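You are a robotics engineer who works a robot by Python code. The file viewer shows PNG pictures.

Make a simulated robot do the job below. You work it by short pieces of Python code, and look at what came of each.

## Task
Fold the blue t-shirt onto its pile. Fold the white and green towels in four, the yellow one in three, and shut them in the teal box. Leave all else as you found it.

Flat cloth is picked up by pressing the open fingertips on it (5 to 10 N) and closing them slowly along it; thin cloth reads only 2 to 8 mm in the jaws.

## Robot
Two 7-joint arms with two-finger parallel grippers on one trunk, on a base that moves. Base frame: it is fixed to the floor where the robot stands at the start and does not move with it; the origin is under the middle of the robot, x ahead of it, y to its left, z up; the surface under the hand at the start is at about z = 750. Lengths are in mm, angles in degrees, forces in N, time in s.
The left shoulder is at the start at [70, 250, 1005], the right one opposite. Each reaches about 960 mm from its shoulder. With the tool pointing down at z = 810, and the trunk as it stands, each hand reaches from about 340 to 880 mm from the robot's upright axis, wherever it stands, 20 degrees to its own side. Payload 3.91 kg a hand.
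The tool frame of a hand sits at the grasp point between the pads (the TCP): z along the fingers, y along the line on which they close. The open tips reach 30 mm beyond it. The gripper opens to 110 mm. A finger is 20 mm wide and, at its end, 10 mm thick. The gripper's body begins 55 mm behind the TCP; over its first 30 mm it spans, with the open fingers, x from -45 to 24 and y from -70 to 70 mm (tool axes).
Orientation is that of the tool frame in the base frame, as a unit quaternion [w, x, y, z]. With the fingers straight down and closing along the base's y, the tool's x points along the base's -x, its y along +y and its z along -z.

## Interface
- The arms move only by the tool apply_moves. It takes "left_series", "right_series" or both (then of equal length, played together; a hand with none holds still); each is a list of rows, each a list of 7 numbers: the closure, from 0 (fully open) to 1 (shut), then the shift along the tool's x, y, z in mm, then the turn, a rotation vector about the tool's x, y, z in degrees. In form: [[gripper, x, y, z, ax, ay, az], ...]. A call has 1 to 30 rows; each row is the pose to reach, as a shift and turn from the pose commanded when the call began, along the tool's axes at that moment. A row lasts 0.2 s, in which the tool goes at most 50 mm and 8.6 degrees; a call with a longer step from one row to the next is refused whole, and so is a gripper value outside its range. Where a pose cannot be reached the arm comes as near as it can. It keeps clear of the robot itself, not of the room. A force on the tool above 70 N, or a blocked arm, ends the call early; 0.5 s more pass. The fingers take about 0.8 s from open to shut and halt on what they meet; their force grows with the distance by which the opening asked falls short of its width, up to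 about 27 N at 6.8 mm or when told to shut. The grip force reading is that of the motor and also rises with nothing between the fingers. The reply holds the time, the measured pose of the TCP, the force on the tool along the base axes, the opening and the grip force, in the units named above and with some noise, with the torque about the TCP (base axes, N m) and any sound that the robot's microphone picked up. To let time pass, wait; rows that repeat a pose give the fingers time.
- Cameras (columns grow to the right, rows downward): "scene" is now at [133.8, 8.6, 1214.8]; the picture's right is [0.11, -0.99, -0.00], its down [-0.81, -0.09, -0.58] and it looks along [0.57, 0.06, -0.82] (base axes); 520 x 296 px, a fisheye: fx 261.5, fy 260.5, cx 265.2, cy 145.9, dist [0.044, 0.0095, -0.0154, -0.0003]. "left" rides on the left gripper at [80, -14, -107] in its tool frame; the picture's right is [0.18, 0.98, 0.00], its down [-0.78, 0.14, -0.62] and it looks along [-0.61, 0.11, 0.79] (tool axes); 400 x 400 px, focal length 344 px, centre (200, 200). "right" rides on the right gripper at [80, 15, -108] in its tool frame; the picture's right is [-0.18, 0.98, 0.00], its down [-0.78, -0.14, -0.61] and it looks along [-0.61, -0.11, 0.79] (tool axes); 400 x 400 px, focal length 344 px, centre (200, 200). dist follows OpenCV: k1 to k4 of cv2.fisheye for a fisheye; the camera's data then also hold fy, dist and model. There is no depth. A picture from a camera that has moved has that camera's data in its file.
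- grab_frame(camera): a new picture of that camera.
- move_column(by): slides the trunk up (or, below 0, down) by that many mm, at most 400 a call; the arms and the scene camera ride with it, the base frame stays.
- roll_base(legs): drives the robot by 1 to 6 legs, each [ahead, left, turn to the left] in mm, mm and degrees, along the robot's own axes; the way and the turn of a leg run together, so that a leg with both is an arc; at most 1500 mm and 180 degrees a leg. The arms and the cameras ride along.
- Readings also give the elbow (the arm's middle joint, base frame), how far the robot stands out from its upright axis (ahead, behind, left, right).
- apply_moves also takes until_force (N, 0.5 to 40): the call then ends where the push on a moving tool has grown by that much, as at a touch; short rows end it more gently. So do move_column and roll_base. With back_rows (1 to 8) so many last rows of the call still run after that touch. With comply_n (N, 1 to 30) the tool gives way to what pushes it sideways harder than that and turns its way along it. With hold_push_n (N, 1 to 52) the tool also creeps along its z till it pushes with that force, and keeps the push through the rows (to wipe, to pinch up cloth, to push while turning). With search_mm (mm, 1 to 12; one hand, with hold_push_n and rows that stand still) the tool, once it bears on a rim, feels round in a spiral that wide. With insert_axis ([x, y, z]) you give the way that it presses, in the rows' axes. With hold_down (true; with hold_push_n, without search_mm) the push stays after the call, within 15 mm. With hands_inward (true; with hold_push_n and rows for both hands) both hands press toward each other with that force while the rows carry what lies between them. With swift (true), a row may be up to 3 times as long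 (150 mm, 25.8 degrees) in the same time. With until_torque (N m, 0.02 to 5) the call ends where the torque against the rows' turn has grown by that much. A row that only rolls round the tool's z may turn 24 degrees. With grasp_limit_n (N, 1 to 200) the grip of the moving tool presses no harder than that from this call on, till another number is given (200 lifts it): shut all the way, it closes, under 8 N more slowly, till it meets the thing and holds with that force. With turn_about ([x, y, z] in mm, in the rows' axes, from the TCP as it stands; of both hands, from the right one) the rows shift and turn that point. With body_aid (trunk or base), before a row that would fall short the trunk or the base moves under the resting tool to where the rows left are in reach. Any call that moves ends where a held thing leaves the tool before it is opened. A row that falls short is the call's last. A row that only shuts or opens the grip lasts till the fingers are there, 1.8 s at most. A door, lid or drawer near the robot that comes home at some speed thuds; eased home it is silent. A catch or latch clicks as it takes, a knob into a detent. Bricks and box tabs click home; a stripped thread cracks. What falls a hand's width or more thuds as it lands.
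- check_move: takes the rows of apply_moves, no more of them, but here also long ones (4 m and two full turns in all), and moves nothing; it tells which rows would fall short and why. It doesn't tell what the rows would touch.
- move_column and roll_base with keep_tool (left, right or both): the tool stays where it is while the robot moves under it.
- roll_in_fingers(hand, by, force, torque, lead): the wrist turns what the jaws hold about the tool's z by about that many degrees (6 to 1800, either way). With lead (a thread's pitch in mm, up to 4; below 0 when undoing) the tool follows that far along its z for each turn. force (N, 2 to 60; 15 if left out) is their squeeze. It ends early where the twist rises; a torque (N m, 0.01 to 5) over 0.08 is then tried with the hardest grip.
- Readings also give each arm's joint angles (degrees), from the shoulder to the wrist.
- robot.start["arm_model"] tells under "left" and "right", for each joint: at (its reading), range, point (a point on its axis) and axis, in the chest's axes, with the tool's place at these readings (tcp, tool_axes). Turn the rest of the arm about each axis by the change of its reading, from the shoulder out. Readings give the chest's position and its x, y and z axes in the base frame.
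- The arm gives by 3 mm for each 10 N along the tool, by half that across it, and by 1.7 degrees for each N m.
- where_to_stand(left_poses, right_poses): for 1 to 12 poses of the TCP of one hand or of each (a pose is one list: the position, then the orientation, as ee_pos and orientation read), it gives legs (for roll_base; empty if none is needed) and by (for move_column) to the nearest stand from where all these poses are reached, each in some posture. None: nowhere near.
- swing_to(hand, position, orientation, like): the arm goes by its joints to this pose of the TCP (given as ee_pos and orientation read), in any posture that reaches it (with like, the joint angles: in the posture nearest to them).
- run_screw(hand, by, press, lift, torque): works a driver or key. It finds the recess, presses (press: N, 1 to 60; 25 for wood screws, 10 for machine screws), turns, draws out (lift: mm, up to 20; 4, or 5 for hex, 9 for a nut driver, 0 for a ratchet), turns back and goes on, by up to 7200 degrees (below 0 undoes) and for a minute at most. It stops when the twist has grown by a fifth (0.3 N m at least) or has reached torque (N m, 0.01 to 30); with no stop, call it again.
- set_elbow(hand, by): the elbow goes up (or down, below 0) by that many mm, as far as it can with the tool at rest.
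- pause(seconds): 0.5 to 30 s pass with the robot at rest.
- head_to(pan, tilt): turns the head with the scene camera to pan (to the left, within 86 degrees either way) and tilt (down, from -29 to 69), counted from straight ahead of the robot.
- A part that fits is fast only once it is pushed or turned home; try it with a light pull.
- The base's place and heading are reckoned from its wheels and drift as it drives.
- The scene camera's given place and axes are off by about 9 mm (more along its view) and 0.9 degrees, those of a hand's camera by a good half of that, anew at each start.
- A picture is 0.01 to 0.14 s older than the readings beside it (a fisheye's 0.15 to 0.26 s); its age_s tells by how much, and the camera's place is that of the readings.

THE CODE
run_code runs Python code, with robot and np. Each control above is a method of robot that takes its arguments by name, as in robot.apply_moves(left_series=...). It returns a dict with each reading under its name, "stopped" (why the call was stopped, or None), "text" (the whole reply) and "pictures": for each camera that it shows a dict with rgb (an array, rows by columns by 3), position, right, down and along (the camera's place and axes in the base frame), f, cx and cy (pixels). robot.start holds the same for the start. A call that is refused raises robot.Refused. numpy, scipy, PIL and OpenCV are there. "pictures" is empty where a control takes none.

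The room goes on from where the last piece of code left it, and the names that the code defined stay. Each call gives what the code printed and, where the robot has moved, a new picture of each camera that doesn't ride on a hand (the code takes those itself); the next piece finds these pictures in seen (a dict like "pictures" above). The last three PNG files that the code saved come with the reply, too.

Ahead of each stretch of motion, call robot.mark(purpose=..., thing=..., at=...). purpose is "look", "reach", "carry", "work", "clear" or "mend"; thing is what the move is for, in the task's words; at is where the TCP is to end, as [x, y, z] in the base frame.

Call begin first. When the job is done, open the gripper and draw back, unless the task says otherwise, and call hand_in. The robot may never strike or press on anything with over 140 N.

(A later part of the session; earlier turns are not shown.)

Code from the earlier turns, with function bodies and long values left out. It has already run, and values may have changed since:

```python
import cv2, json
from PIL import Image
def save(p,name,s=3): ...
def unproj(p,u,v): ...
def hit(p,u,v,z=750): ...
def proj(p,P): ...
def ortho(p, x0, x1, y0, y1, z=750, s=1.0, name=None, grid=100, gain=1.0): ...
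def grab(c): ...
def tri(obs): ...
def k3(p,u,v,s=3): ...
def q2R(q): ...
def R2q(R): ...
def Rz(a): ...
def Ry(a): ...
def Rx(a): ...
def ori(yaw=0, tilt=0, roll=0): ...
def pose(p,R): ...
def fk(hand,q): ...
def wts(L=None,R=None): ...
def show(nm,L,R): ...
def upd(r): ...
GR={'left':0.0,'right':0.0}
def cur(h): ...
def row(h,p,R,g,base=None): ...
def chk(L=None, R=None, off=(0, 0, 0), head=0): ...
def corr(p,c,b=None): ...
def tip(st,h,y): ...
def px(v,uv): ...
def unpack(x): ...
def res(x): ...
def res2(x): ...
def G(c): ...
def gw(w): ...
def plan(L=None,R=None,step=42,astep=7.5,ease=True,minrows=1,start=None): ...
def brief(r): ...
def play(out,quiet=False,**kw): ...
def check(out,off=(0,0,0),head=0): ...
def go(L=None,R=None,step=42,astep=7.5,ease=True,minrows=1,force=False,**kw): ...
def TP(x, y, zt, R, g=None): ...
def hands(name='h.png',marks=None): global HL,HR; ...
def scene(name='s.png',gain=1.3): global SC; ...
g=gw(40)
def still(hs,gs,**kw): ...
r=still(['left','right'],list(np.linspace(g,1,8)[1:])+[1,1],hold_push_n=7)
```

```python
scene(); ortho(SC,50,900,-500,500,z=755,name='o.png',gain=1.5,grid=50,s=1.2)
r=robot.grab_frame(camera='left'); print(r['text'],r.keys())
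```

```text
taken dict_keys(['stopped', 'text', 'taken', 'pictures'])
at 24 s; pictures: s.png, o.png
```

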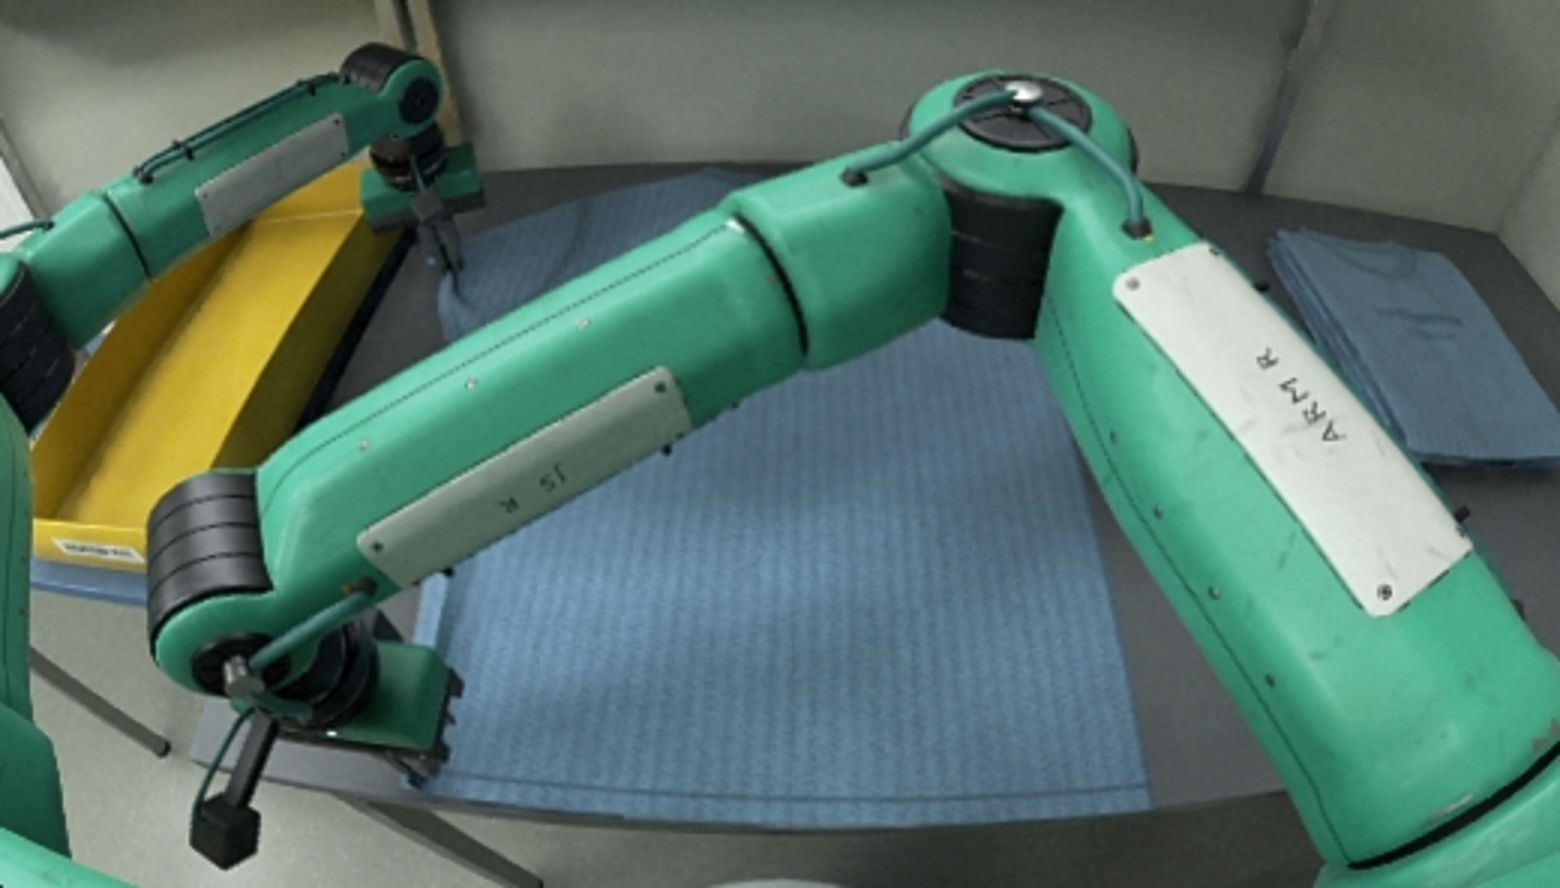

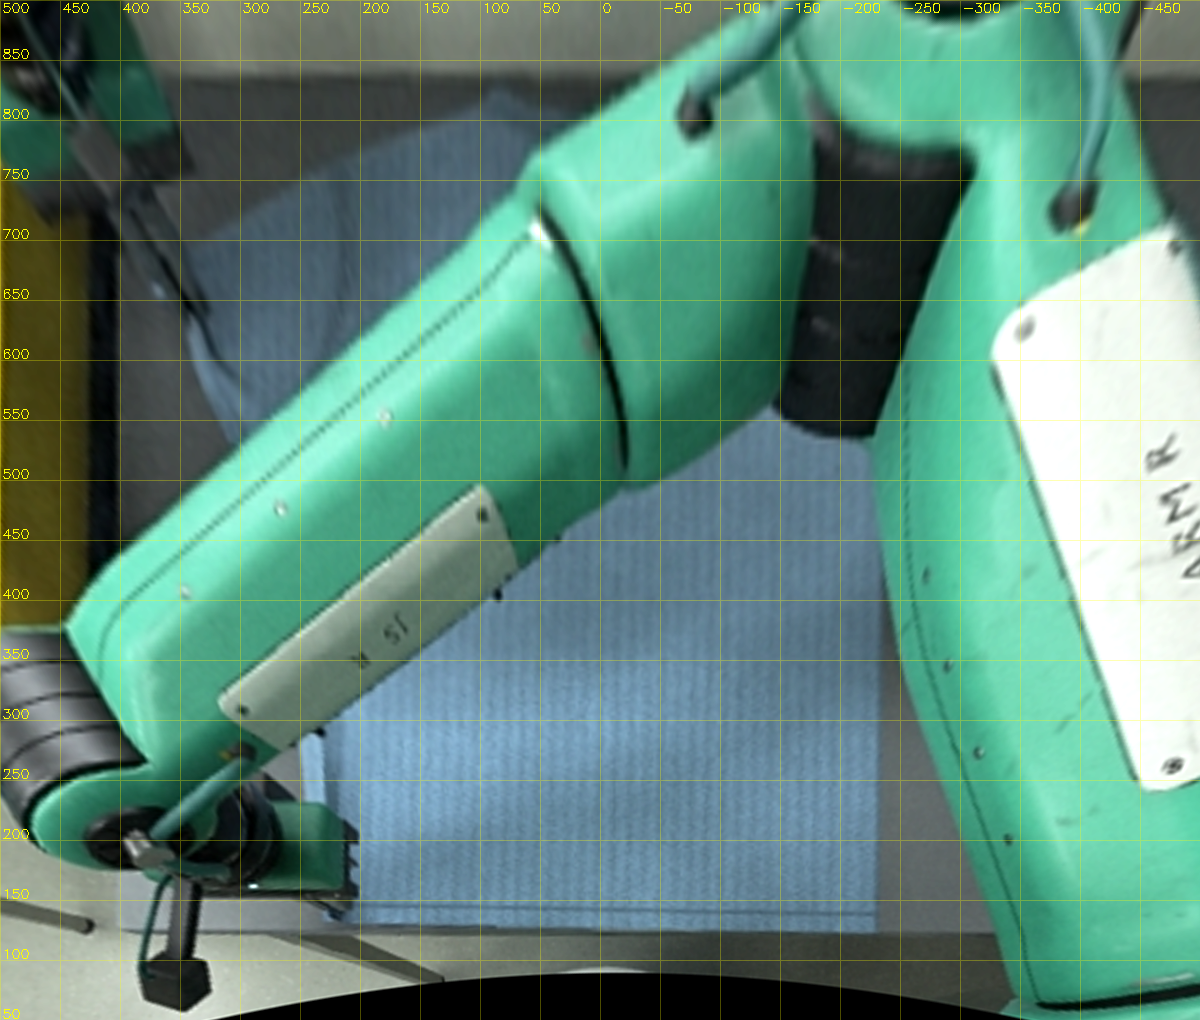

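```python
robot.mark(purpose='work',thing='blue t-shirt',at=[635,150,915])
r=go([TP(645,315,805,ori(18,10),1),TP(647,245,868,ori(10,14)),TP(647,146,890,ori(2,20))],
     [TP(152,210,776,ori(),1),TP(152,188,800,ori()),TP(152,153,811,ori())],step=28)
hands(); scene()
```

```text
t=26.4 stop=None
 left p=[636.6, 145.7, 913.0] F=[-0.7, 0.0, -0.2] w=4.8 gf=3.2 q=[99, 26, -91, 75, 81, -82, 51] elb=[311, 408, 1063]
 right p=[151.8, 153.2, 836.4] F=[0.1, 0.3, -0.1] w=4.3 gf=27.1 q=[98, -9, -91, 115, -84, 84, -57] elb=[334, -167, 1063]
 chest [-118.3, 0.4, 1004.9] base [-121.4, -1.1, -0.4]
 left joints allow a turn about the tool's z of: [220.0, -120.0] | right joints allow a turn about the tool's z of: [240.0, -110.0]
at 27 s; pictures: scene, h.png, s.png
```

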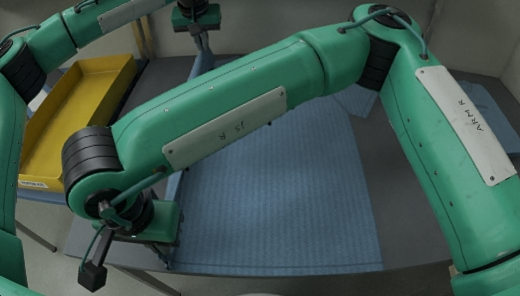

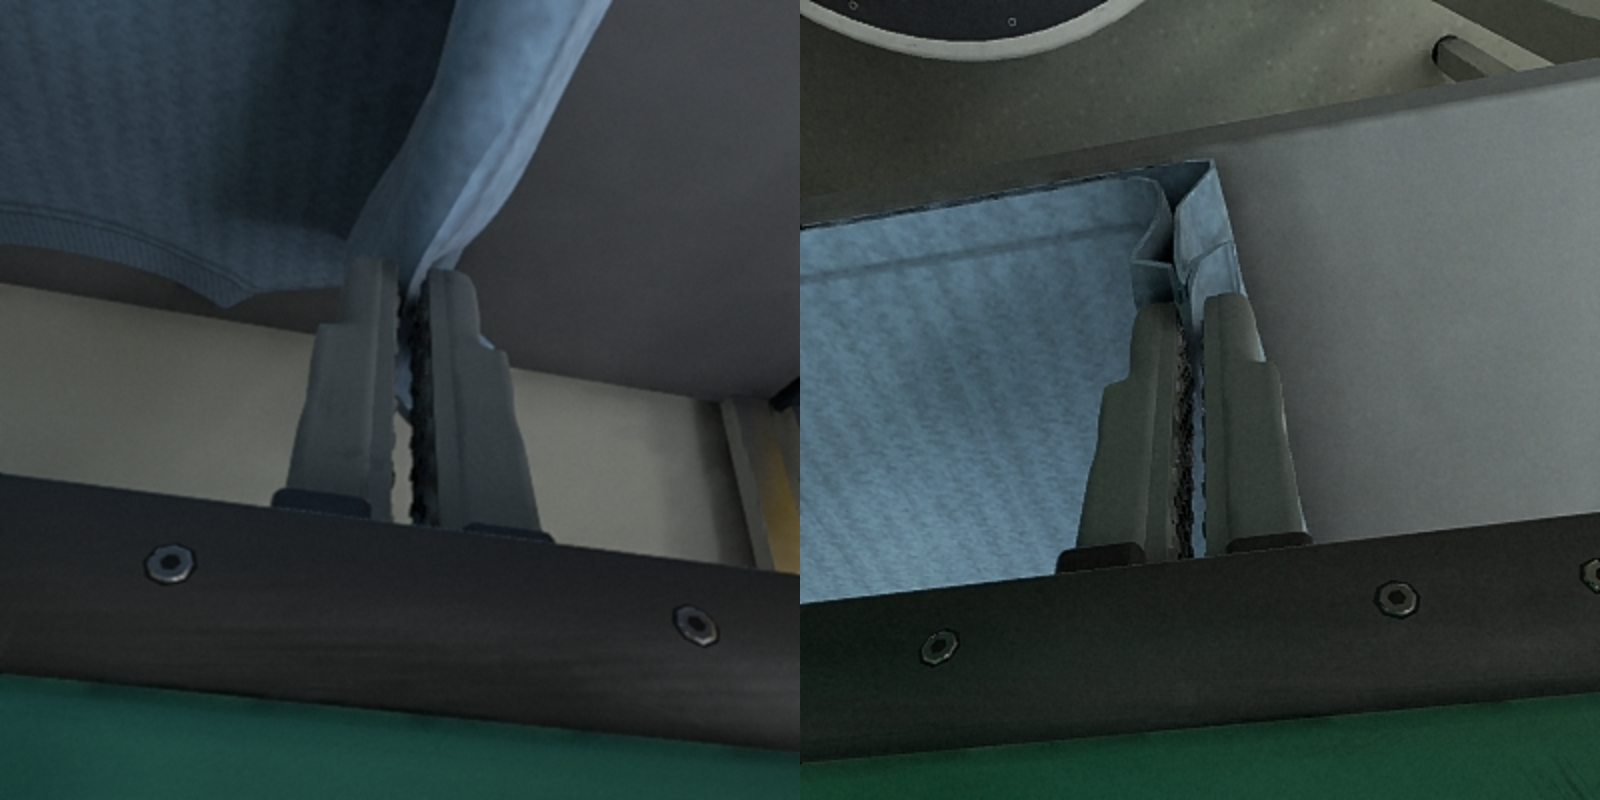

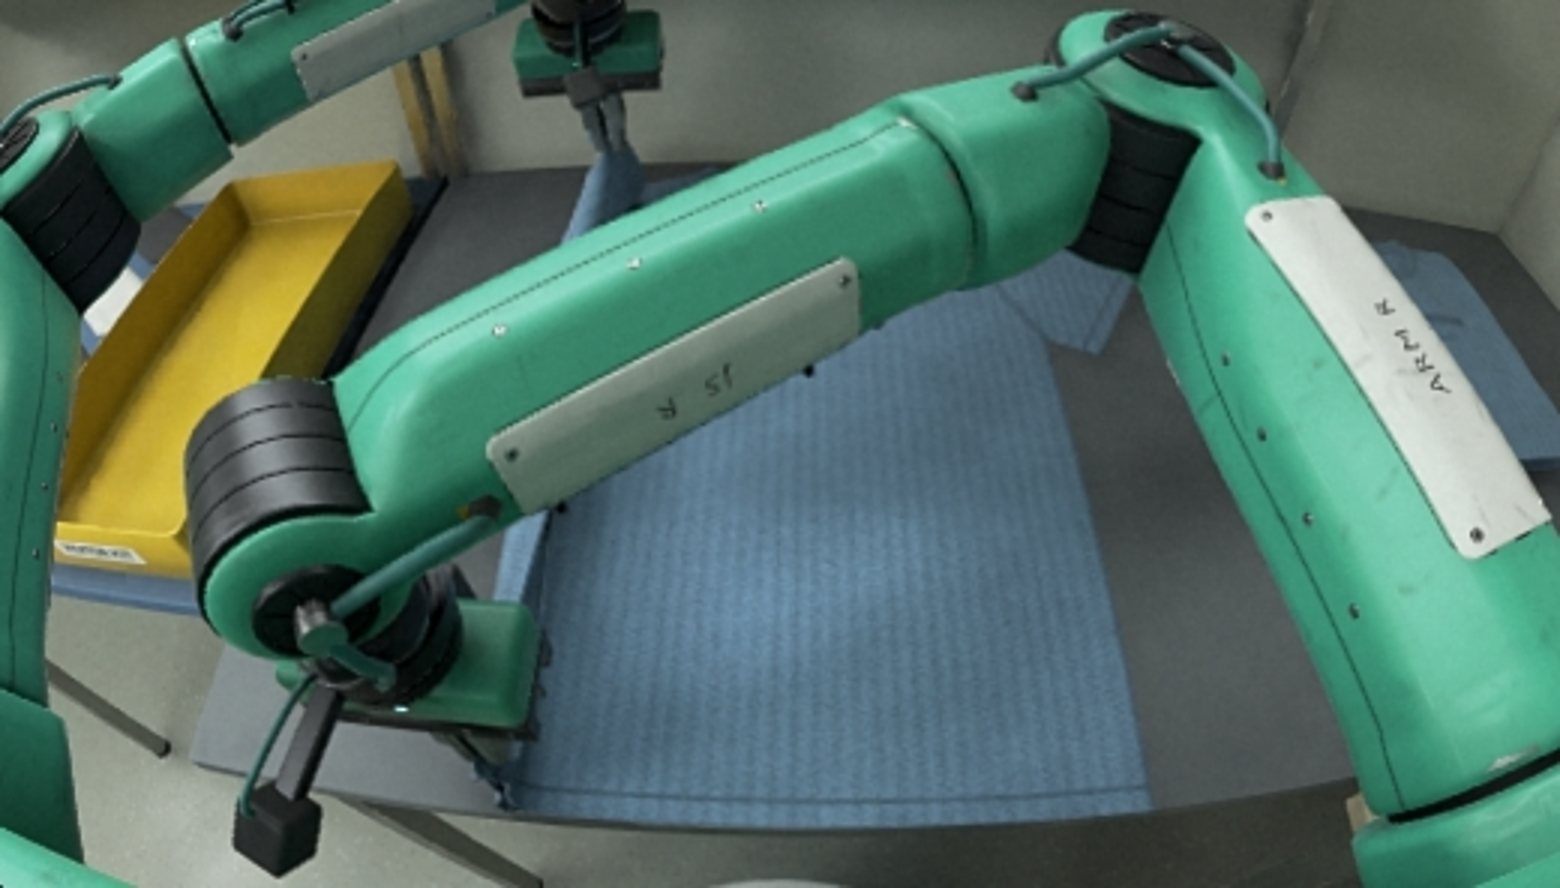

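```python
robot.mark(purpose='work',thing='blue t-shirt',at=[625,-35,800])
r=go([TP(647,50,850,ori(-6,26,12)),TP(645,-30,778,ori(-14,32,22))],
     [TP(152,120,800,ori(0,0,14)),TP(152,97,774,ori(0,0,28))],step=28)
hands(); scene()
```

```text
t=30.2 stop=None
 left p=[629.8, -37.6, 801.0] F=[-1.1, -0.1, 0.0] w=4.8 gf=3.3 q=[94, 1, -104, 68, 60, -80, 65] elb=[348, 237, 1026]
 right p=[152.5, 83.0, 800.0] F=[0.2, 0.1, 0.1] w=4.3 gf=27.4 q=[87, 13, -95, 137, -113, 66, -52] elb=[340, -322, 983]
 chest [-118.4, -0.7, 1004.4] base [-121.4, -1.2, -0.4]
 left joints allow a turn about the tool's z of: [240.0, -150.0] | right joints allow a turn about the tool's z of: [250.0, -200.0]
at 30 s; pictures: scene, h.png, s.png
```

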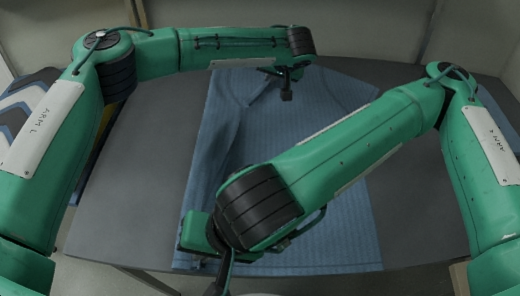

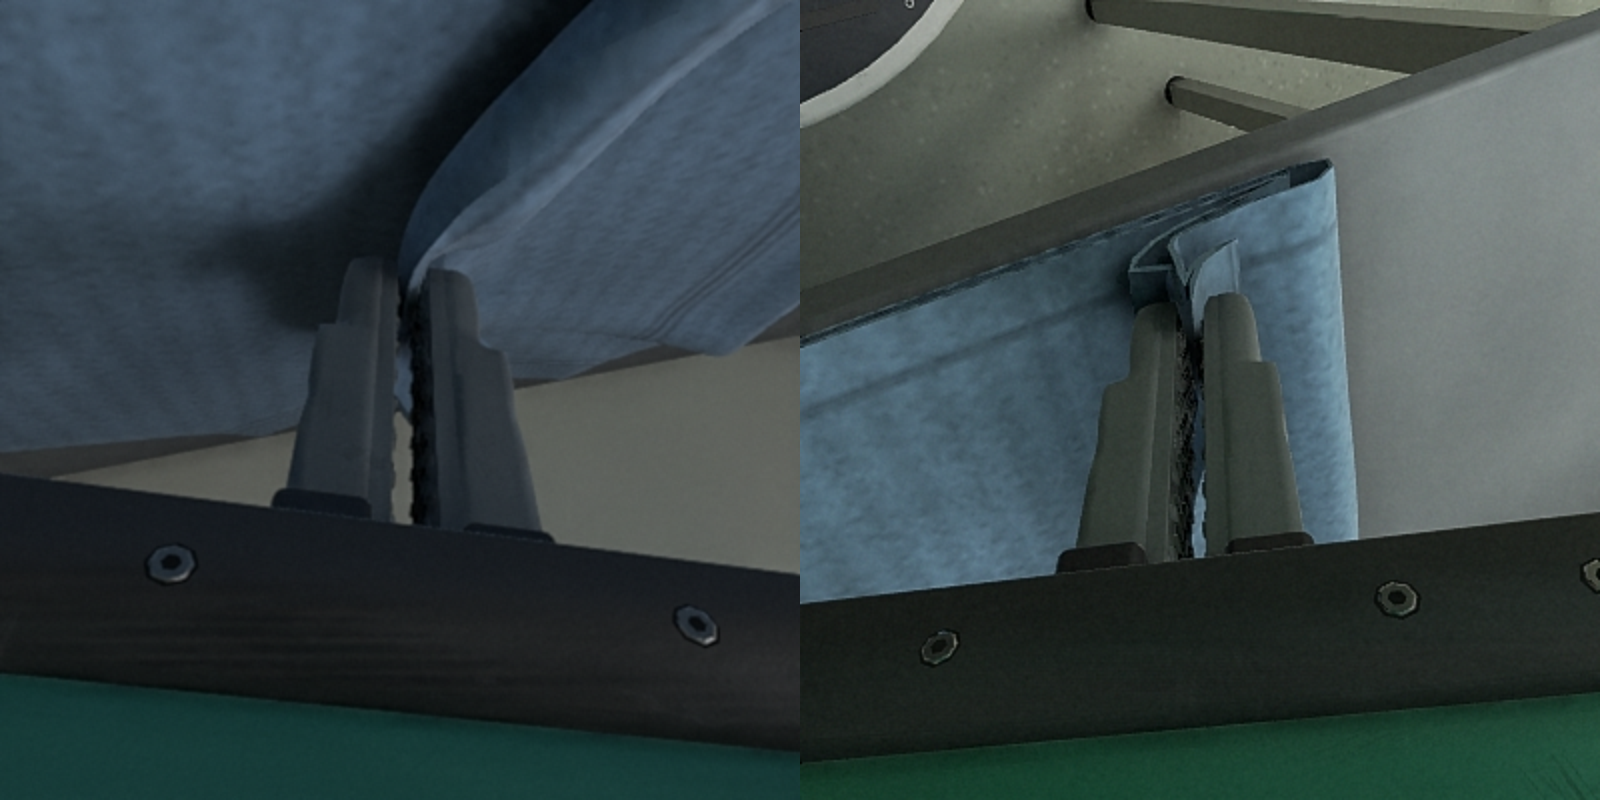

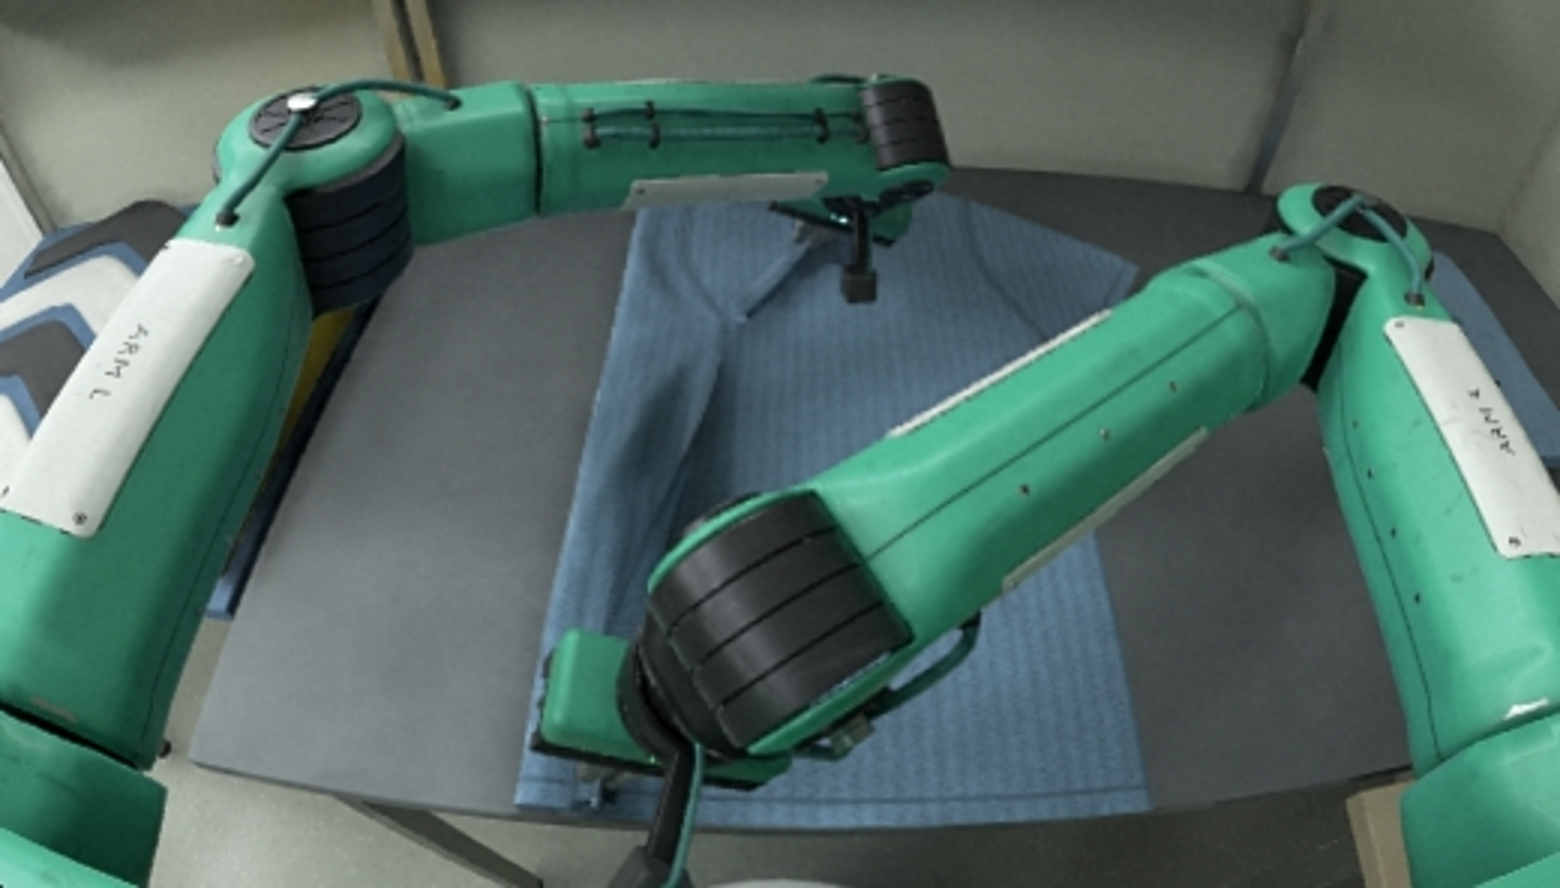

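```python
ortho(SC,50,900,-500,500,z=757,name='o.png',gain=1.5,grid=50,s=1.2)
for u,v in [(517,804),(560,560),(600,370),(636,212),(1150,808),(1050,338),(1137,270)]: print(hit(SC,u/3-.33,v/3-.33,757).round())
```

```text
[131. 150. 757.]
[303. 149. 757.]
[490. 150. 757.]
[729. 155. 757.]
[ 124. -229.  757.]
[ 535. -243.  757.]
[ 645. -365.  757.]
at 30 s; pictures: o.png
```

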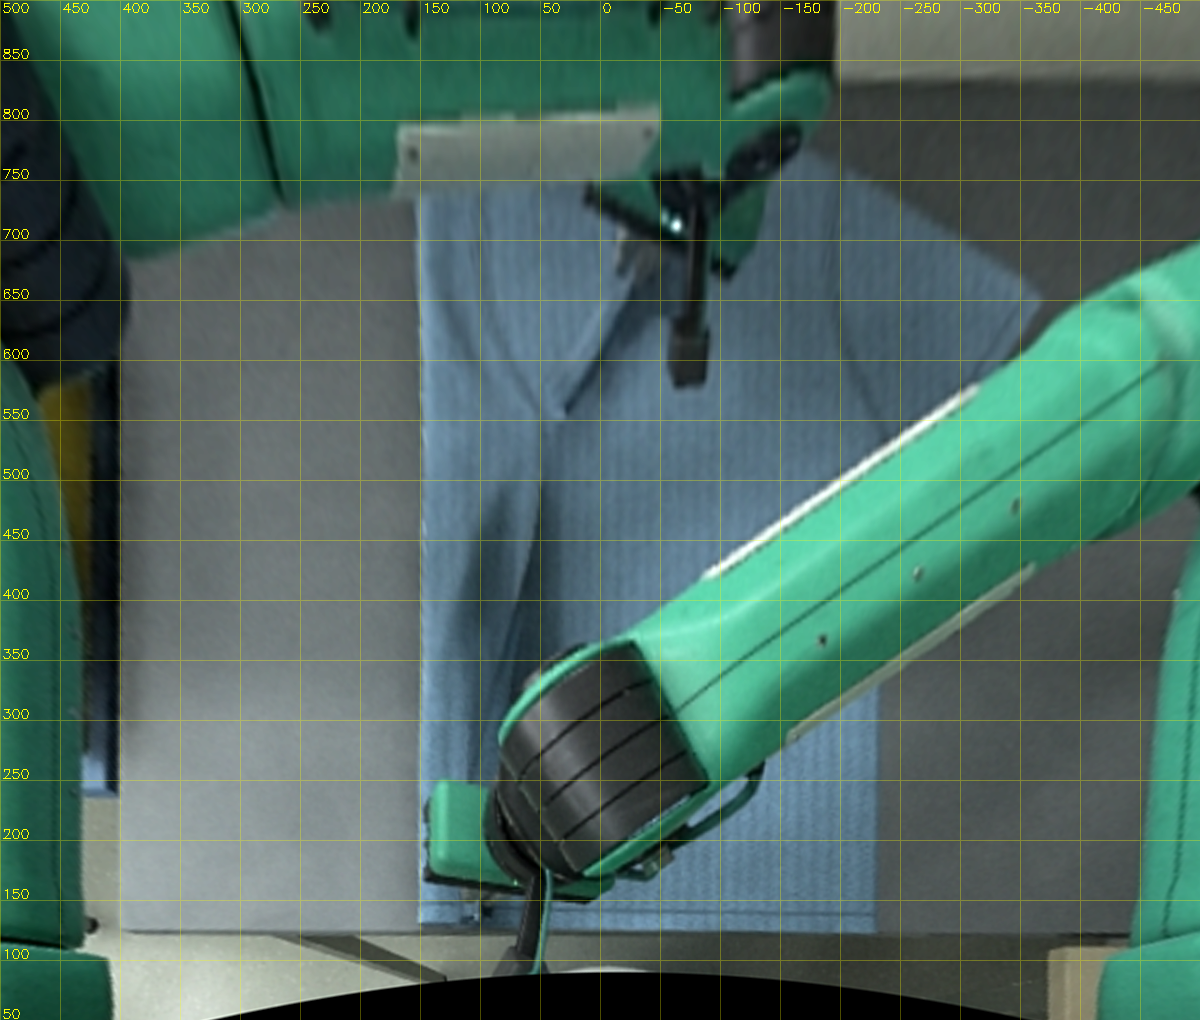

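```python
robot.mark(purpose='clear',thing='blue t-shirt',at=[520,-60,900])
RL=ori(-14,32,22); RR=ori(0,0,28); g=gw(40)
r=go([TP(645,-42,776,RL,1)],[TP(152,96,774,RR,1)],step=20,quiet=True)
r=still(['left','right'],[gw(26)])
r=go([TP(640,-72,800,RL,gw(30)),TP(560,-70,860,ori(-10,18,10),g),TP(470,-20,870,ori(0,5),g)],
     [TP(152,66,800,RR,gw(30)),TP(190,-90,850,ori(0,0,12),g),TP(330,-300,860,ori(-8,0),g)])
hands(); scene(); ortho(SC,50,900,-500,500,z=757,name='o.png',gain=1.5,grid=50,s=1.2)
```

```text
Traceback (most recent call last):
  File "code20", line 6, in <module>
    r=go([TP(640,-72,800,RL,gw(30)),TP(560,-70,860,ori(-10,18,10),g),TP(470,-20,870,ori(0,5),g)],
  File "code12", line 57, in go
    if 'every row' not in c and not force: raise RuntimeError(c)
                                           ^^^^^^^^^^^^^^^^^^^^^
RuntimeError: right hand would fall short: row 4, 5, 6 (row 4: joint 4 at its end (1 is at the shoulder); short by 34.0 mm and 3.0 degrees; another posture of the arm reaches the last pose; with body_aid the robot looks for a place from which the rows are in reach)
at 33 s; pictures: scene
```

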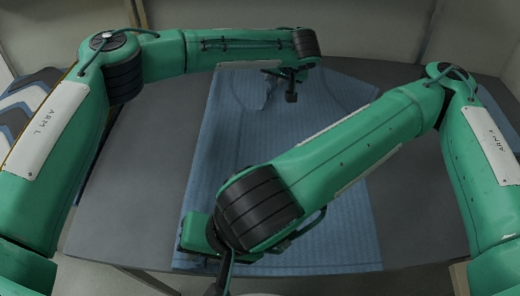

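```python
r=go([TP(640,-66,796,RL,gw(30)),TP(570,-65,860,ori(-10,18,10),g),TP(480,-20,870,ori(0,5),g)],
     [TP(158,74,796,ori(0,0,22),gw(30)),TP(250,-40,850,ori(0,0,4),g),TP(380,-290,860,ori(-8,0),g)])
hands(); scene(); ortho(SC,50,900,-500,500,z=757,name='o.png',gain=1.5,grid=50,s=1.2)
```

```text
t=36.4 stop=None
 left p=[477.1, -21.0, 899.9] F=[0.0, -0.4, -0.1] w=39.8 gf=0.0 q=[96, 14, -85, 88, 91, -95, 74] elb=[338, 329, 1048]
 right p=[379.8, -290.0, 889.5] F=[-0.2, 0.2, 0.0] w=40.3 gf=0.0 q=[102, 60, -92, 117, -81, 94, -115] elb=[158, -588, 1049]
 chest [-118.4, -1.7, 1004.4] base [-121.4, -1.2, -0.4]
 left joints allow a turn about the tool's z of: [240.0, -100.0] | right joints allow a turn about the tool's z of: [290.0, -50.0]
at 36 s; pictures: scene, h.png, s.png, o.png
```

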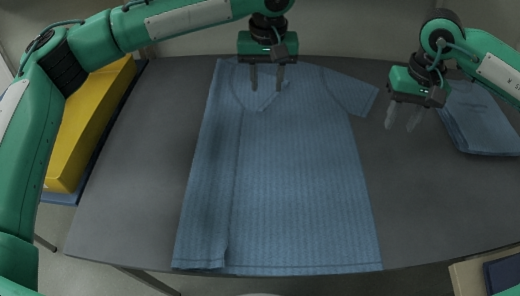

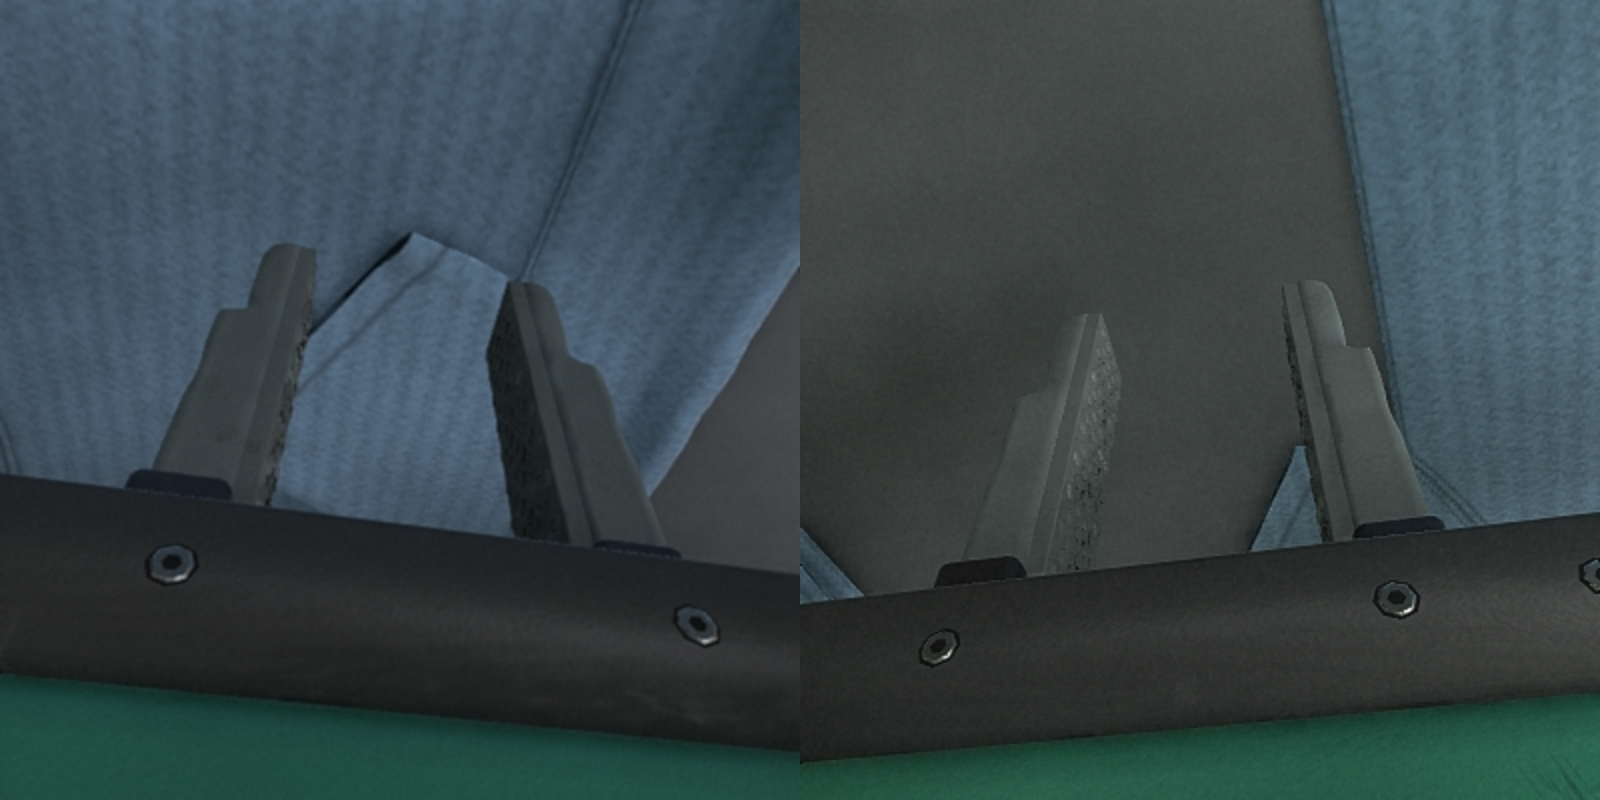

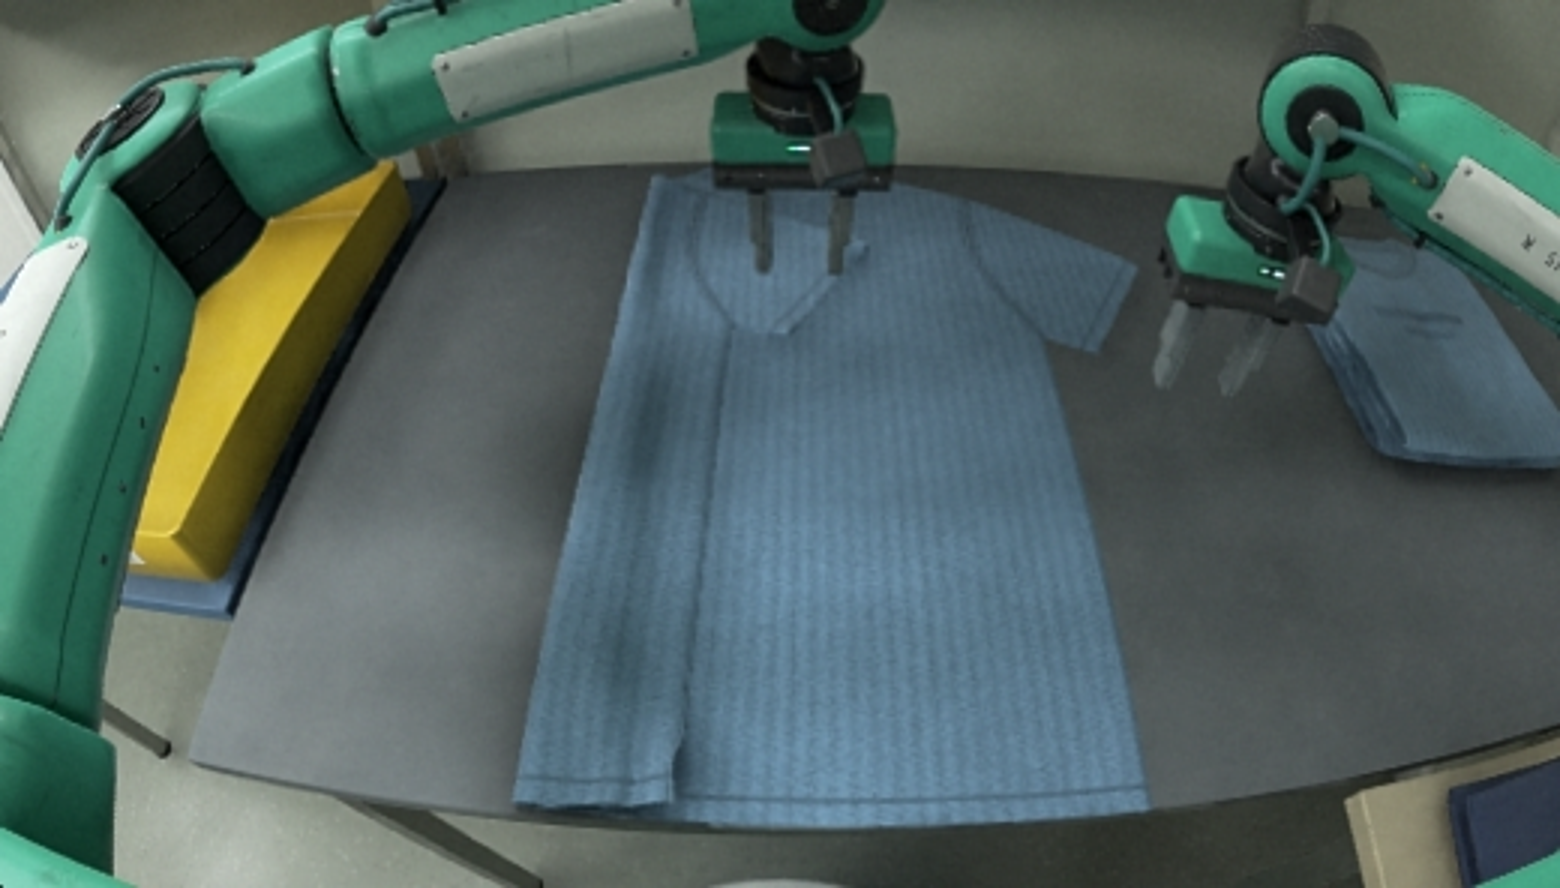

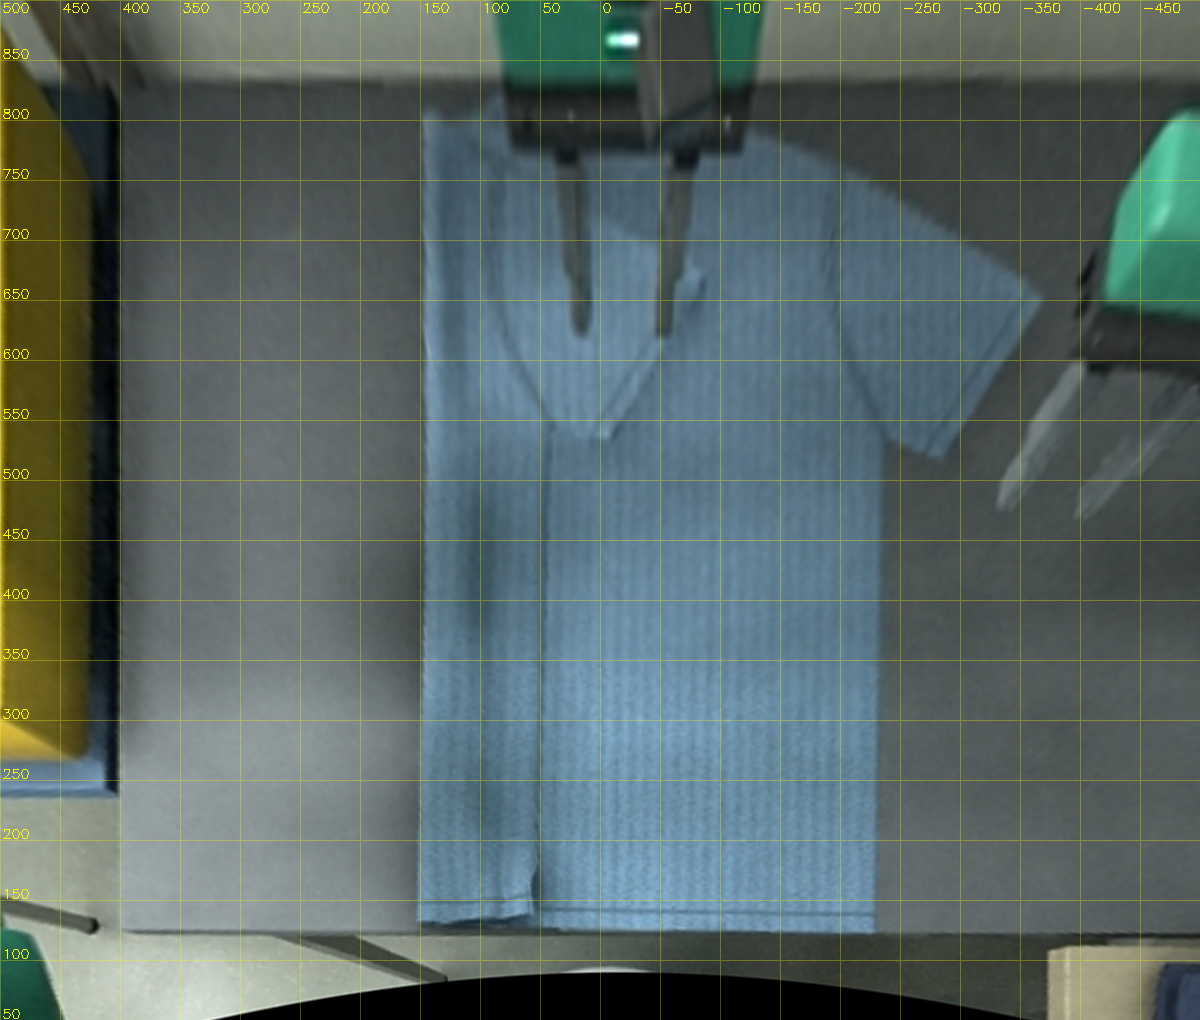

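```python
robot.mark(purpose='reach',thing='blue t-shirt',at=[627,-323,815])
r=go([TP(290,-110,840,ori()),TP(146,-203,785,ori())],[TP(540,-315,830,ori(-15,6)),TP(632,-325,785,ori(-20,10))])
hands(marks=[[652,-367,755],[519,-283,755],[124,-229,755],[632,-325,755],[146,-203,755]])
```

```text
t=39.6 stop=None
 left p=[146.9, -205.2, 815.9] F=[0.2, -0.1, 0.1] w=39.8 gf=0.1 q=[91, -16, -90, 107, 91, -89, 123] elb=[327, 119, 1011]
 right p=[627.5, -322.6, 813.8] F=[0.0, 0.1, -0.1] w=40.3 gf=0.1 q=[93, 39, -96, 72, -95, 81, -127] elb=[268, -489, 1022]
 chest [-118.3, -2.4, 1005.6] base [-121.4, -1.2, -0.4]
 left joints allow a turn about the tool's z of: [290.0, -50.0] | right joints allow a turn about the tool's z of: [300.0, -40.0]
at 40 s; pictures: scene, h.png
```

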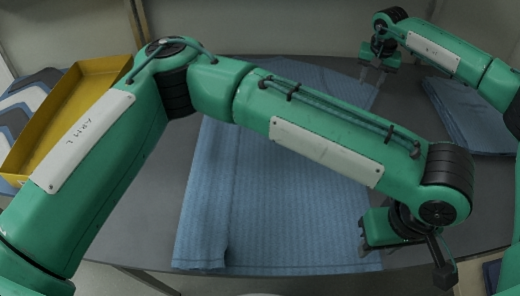

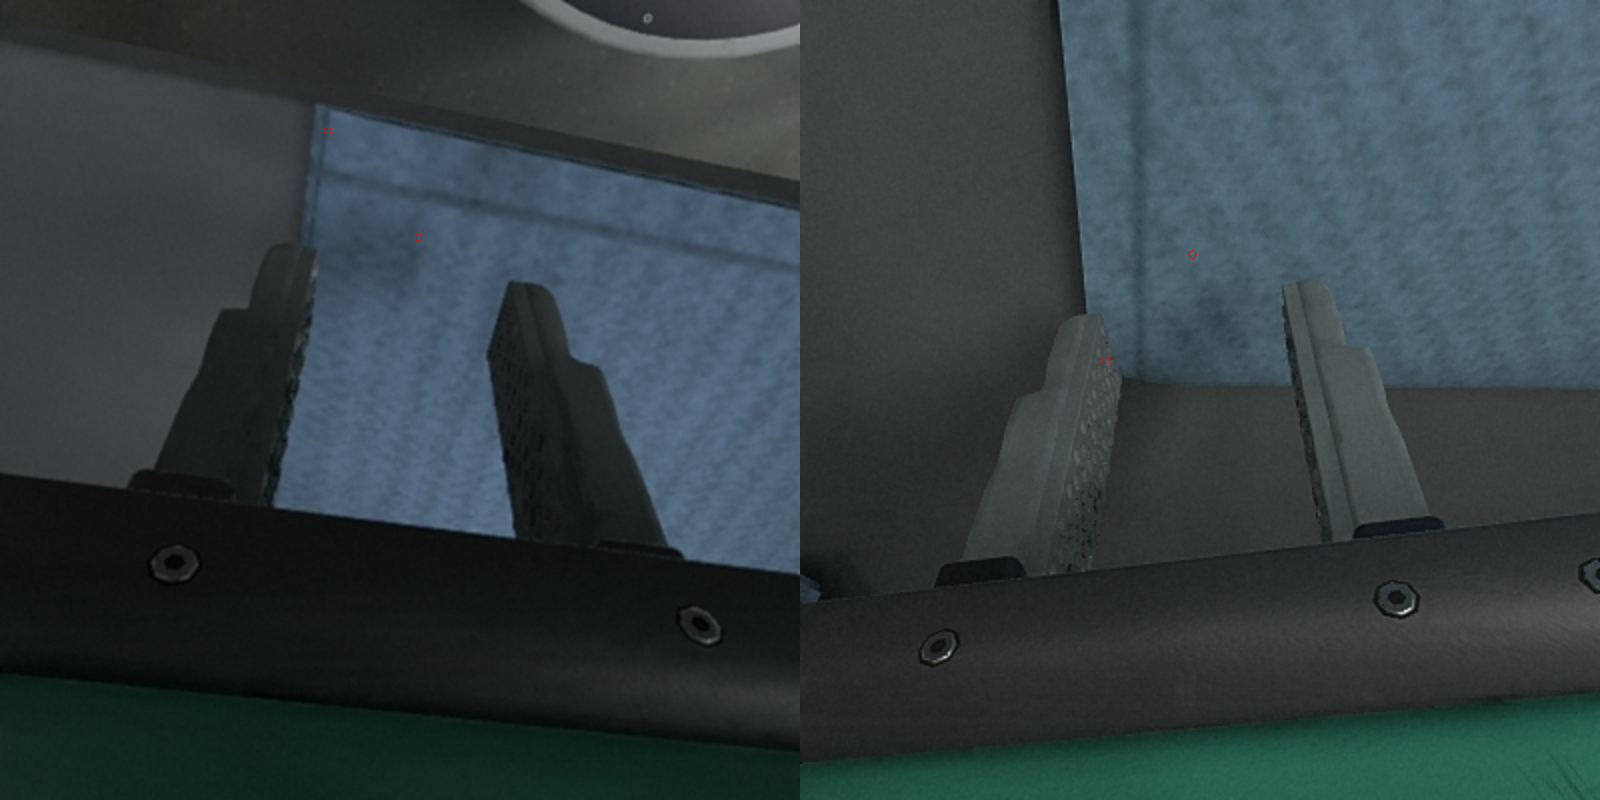

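```python
def pinch(sh,w0=40,F=7,n0=4,dw=6):
    # sh: dict hand -> share (-1..1) of half the closing by which the TCP follows along its y
    ws=list(np.arange(w0-dw,13,-dw))+[0,0,0]
    args={}
    for h,s in sh.items():
        args[h+'_series']=[[gw(w0),0,0,0,0,0,0]]*n0+[[gw(w),0,float(s*(w0-max(w,5))/2),0,0,0,0] for w in ws]
    r=upd(robot.apply_moves(**args,hold_push_n=F))
    for h in sh: GR[h]=1.0
    brief(r); return r
r=go([TP(143,-204,759,ori())],[TP(636,-326,761,ori(-20,10))],step=20,quiet=True)
robot.mark(purpose='work',thing='blue t-shirt',at=[637,-308,786])
r=pinch({'left':1,'right':1})
hands(); scene()
```

```text
t=43.7 stop=None
 left p=[142.5, -187.4, 784.1] F=[0.8, -1.4, 6.8] w=6.7 gf=4.5 q=[88, -14, -94, 110, 87, -87, 124] elb=[331, 131, 995]
 right p=[638.2, -309.0, 787.2] F=[-0.6, -1.3, 7.9] w=3.1 gf=26.8 q=[91, 36, -96, 68, -96, 79, -127] elb=[280, -473, 1008]
 chest [-119.3, -2.3, 1005.5] base [-121.4, -1.2, -0.4]
 left_mean force: [0.62, -1.44, 7.29] | right_mean force: [-0.48, -1.27, 7.1] | left joints allow a turn about the tool's z of: [290.0, -50.0] | right joints allow a turn about the tool's z of: [300.0, -40.0]
at 44 s; pictures: scene, h.png, s.png
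```

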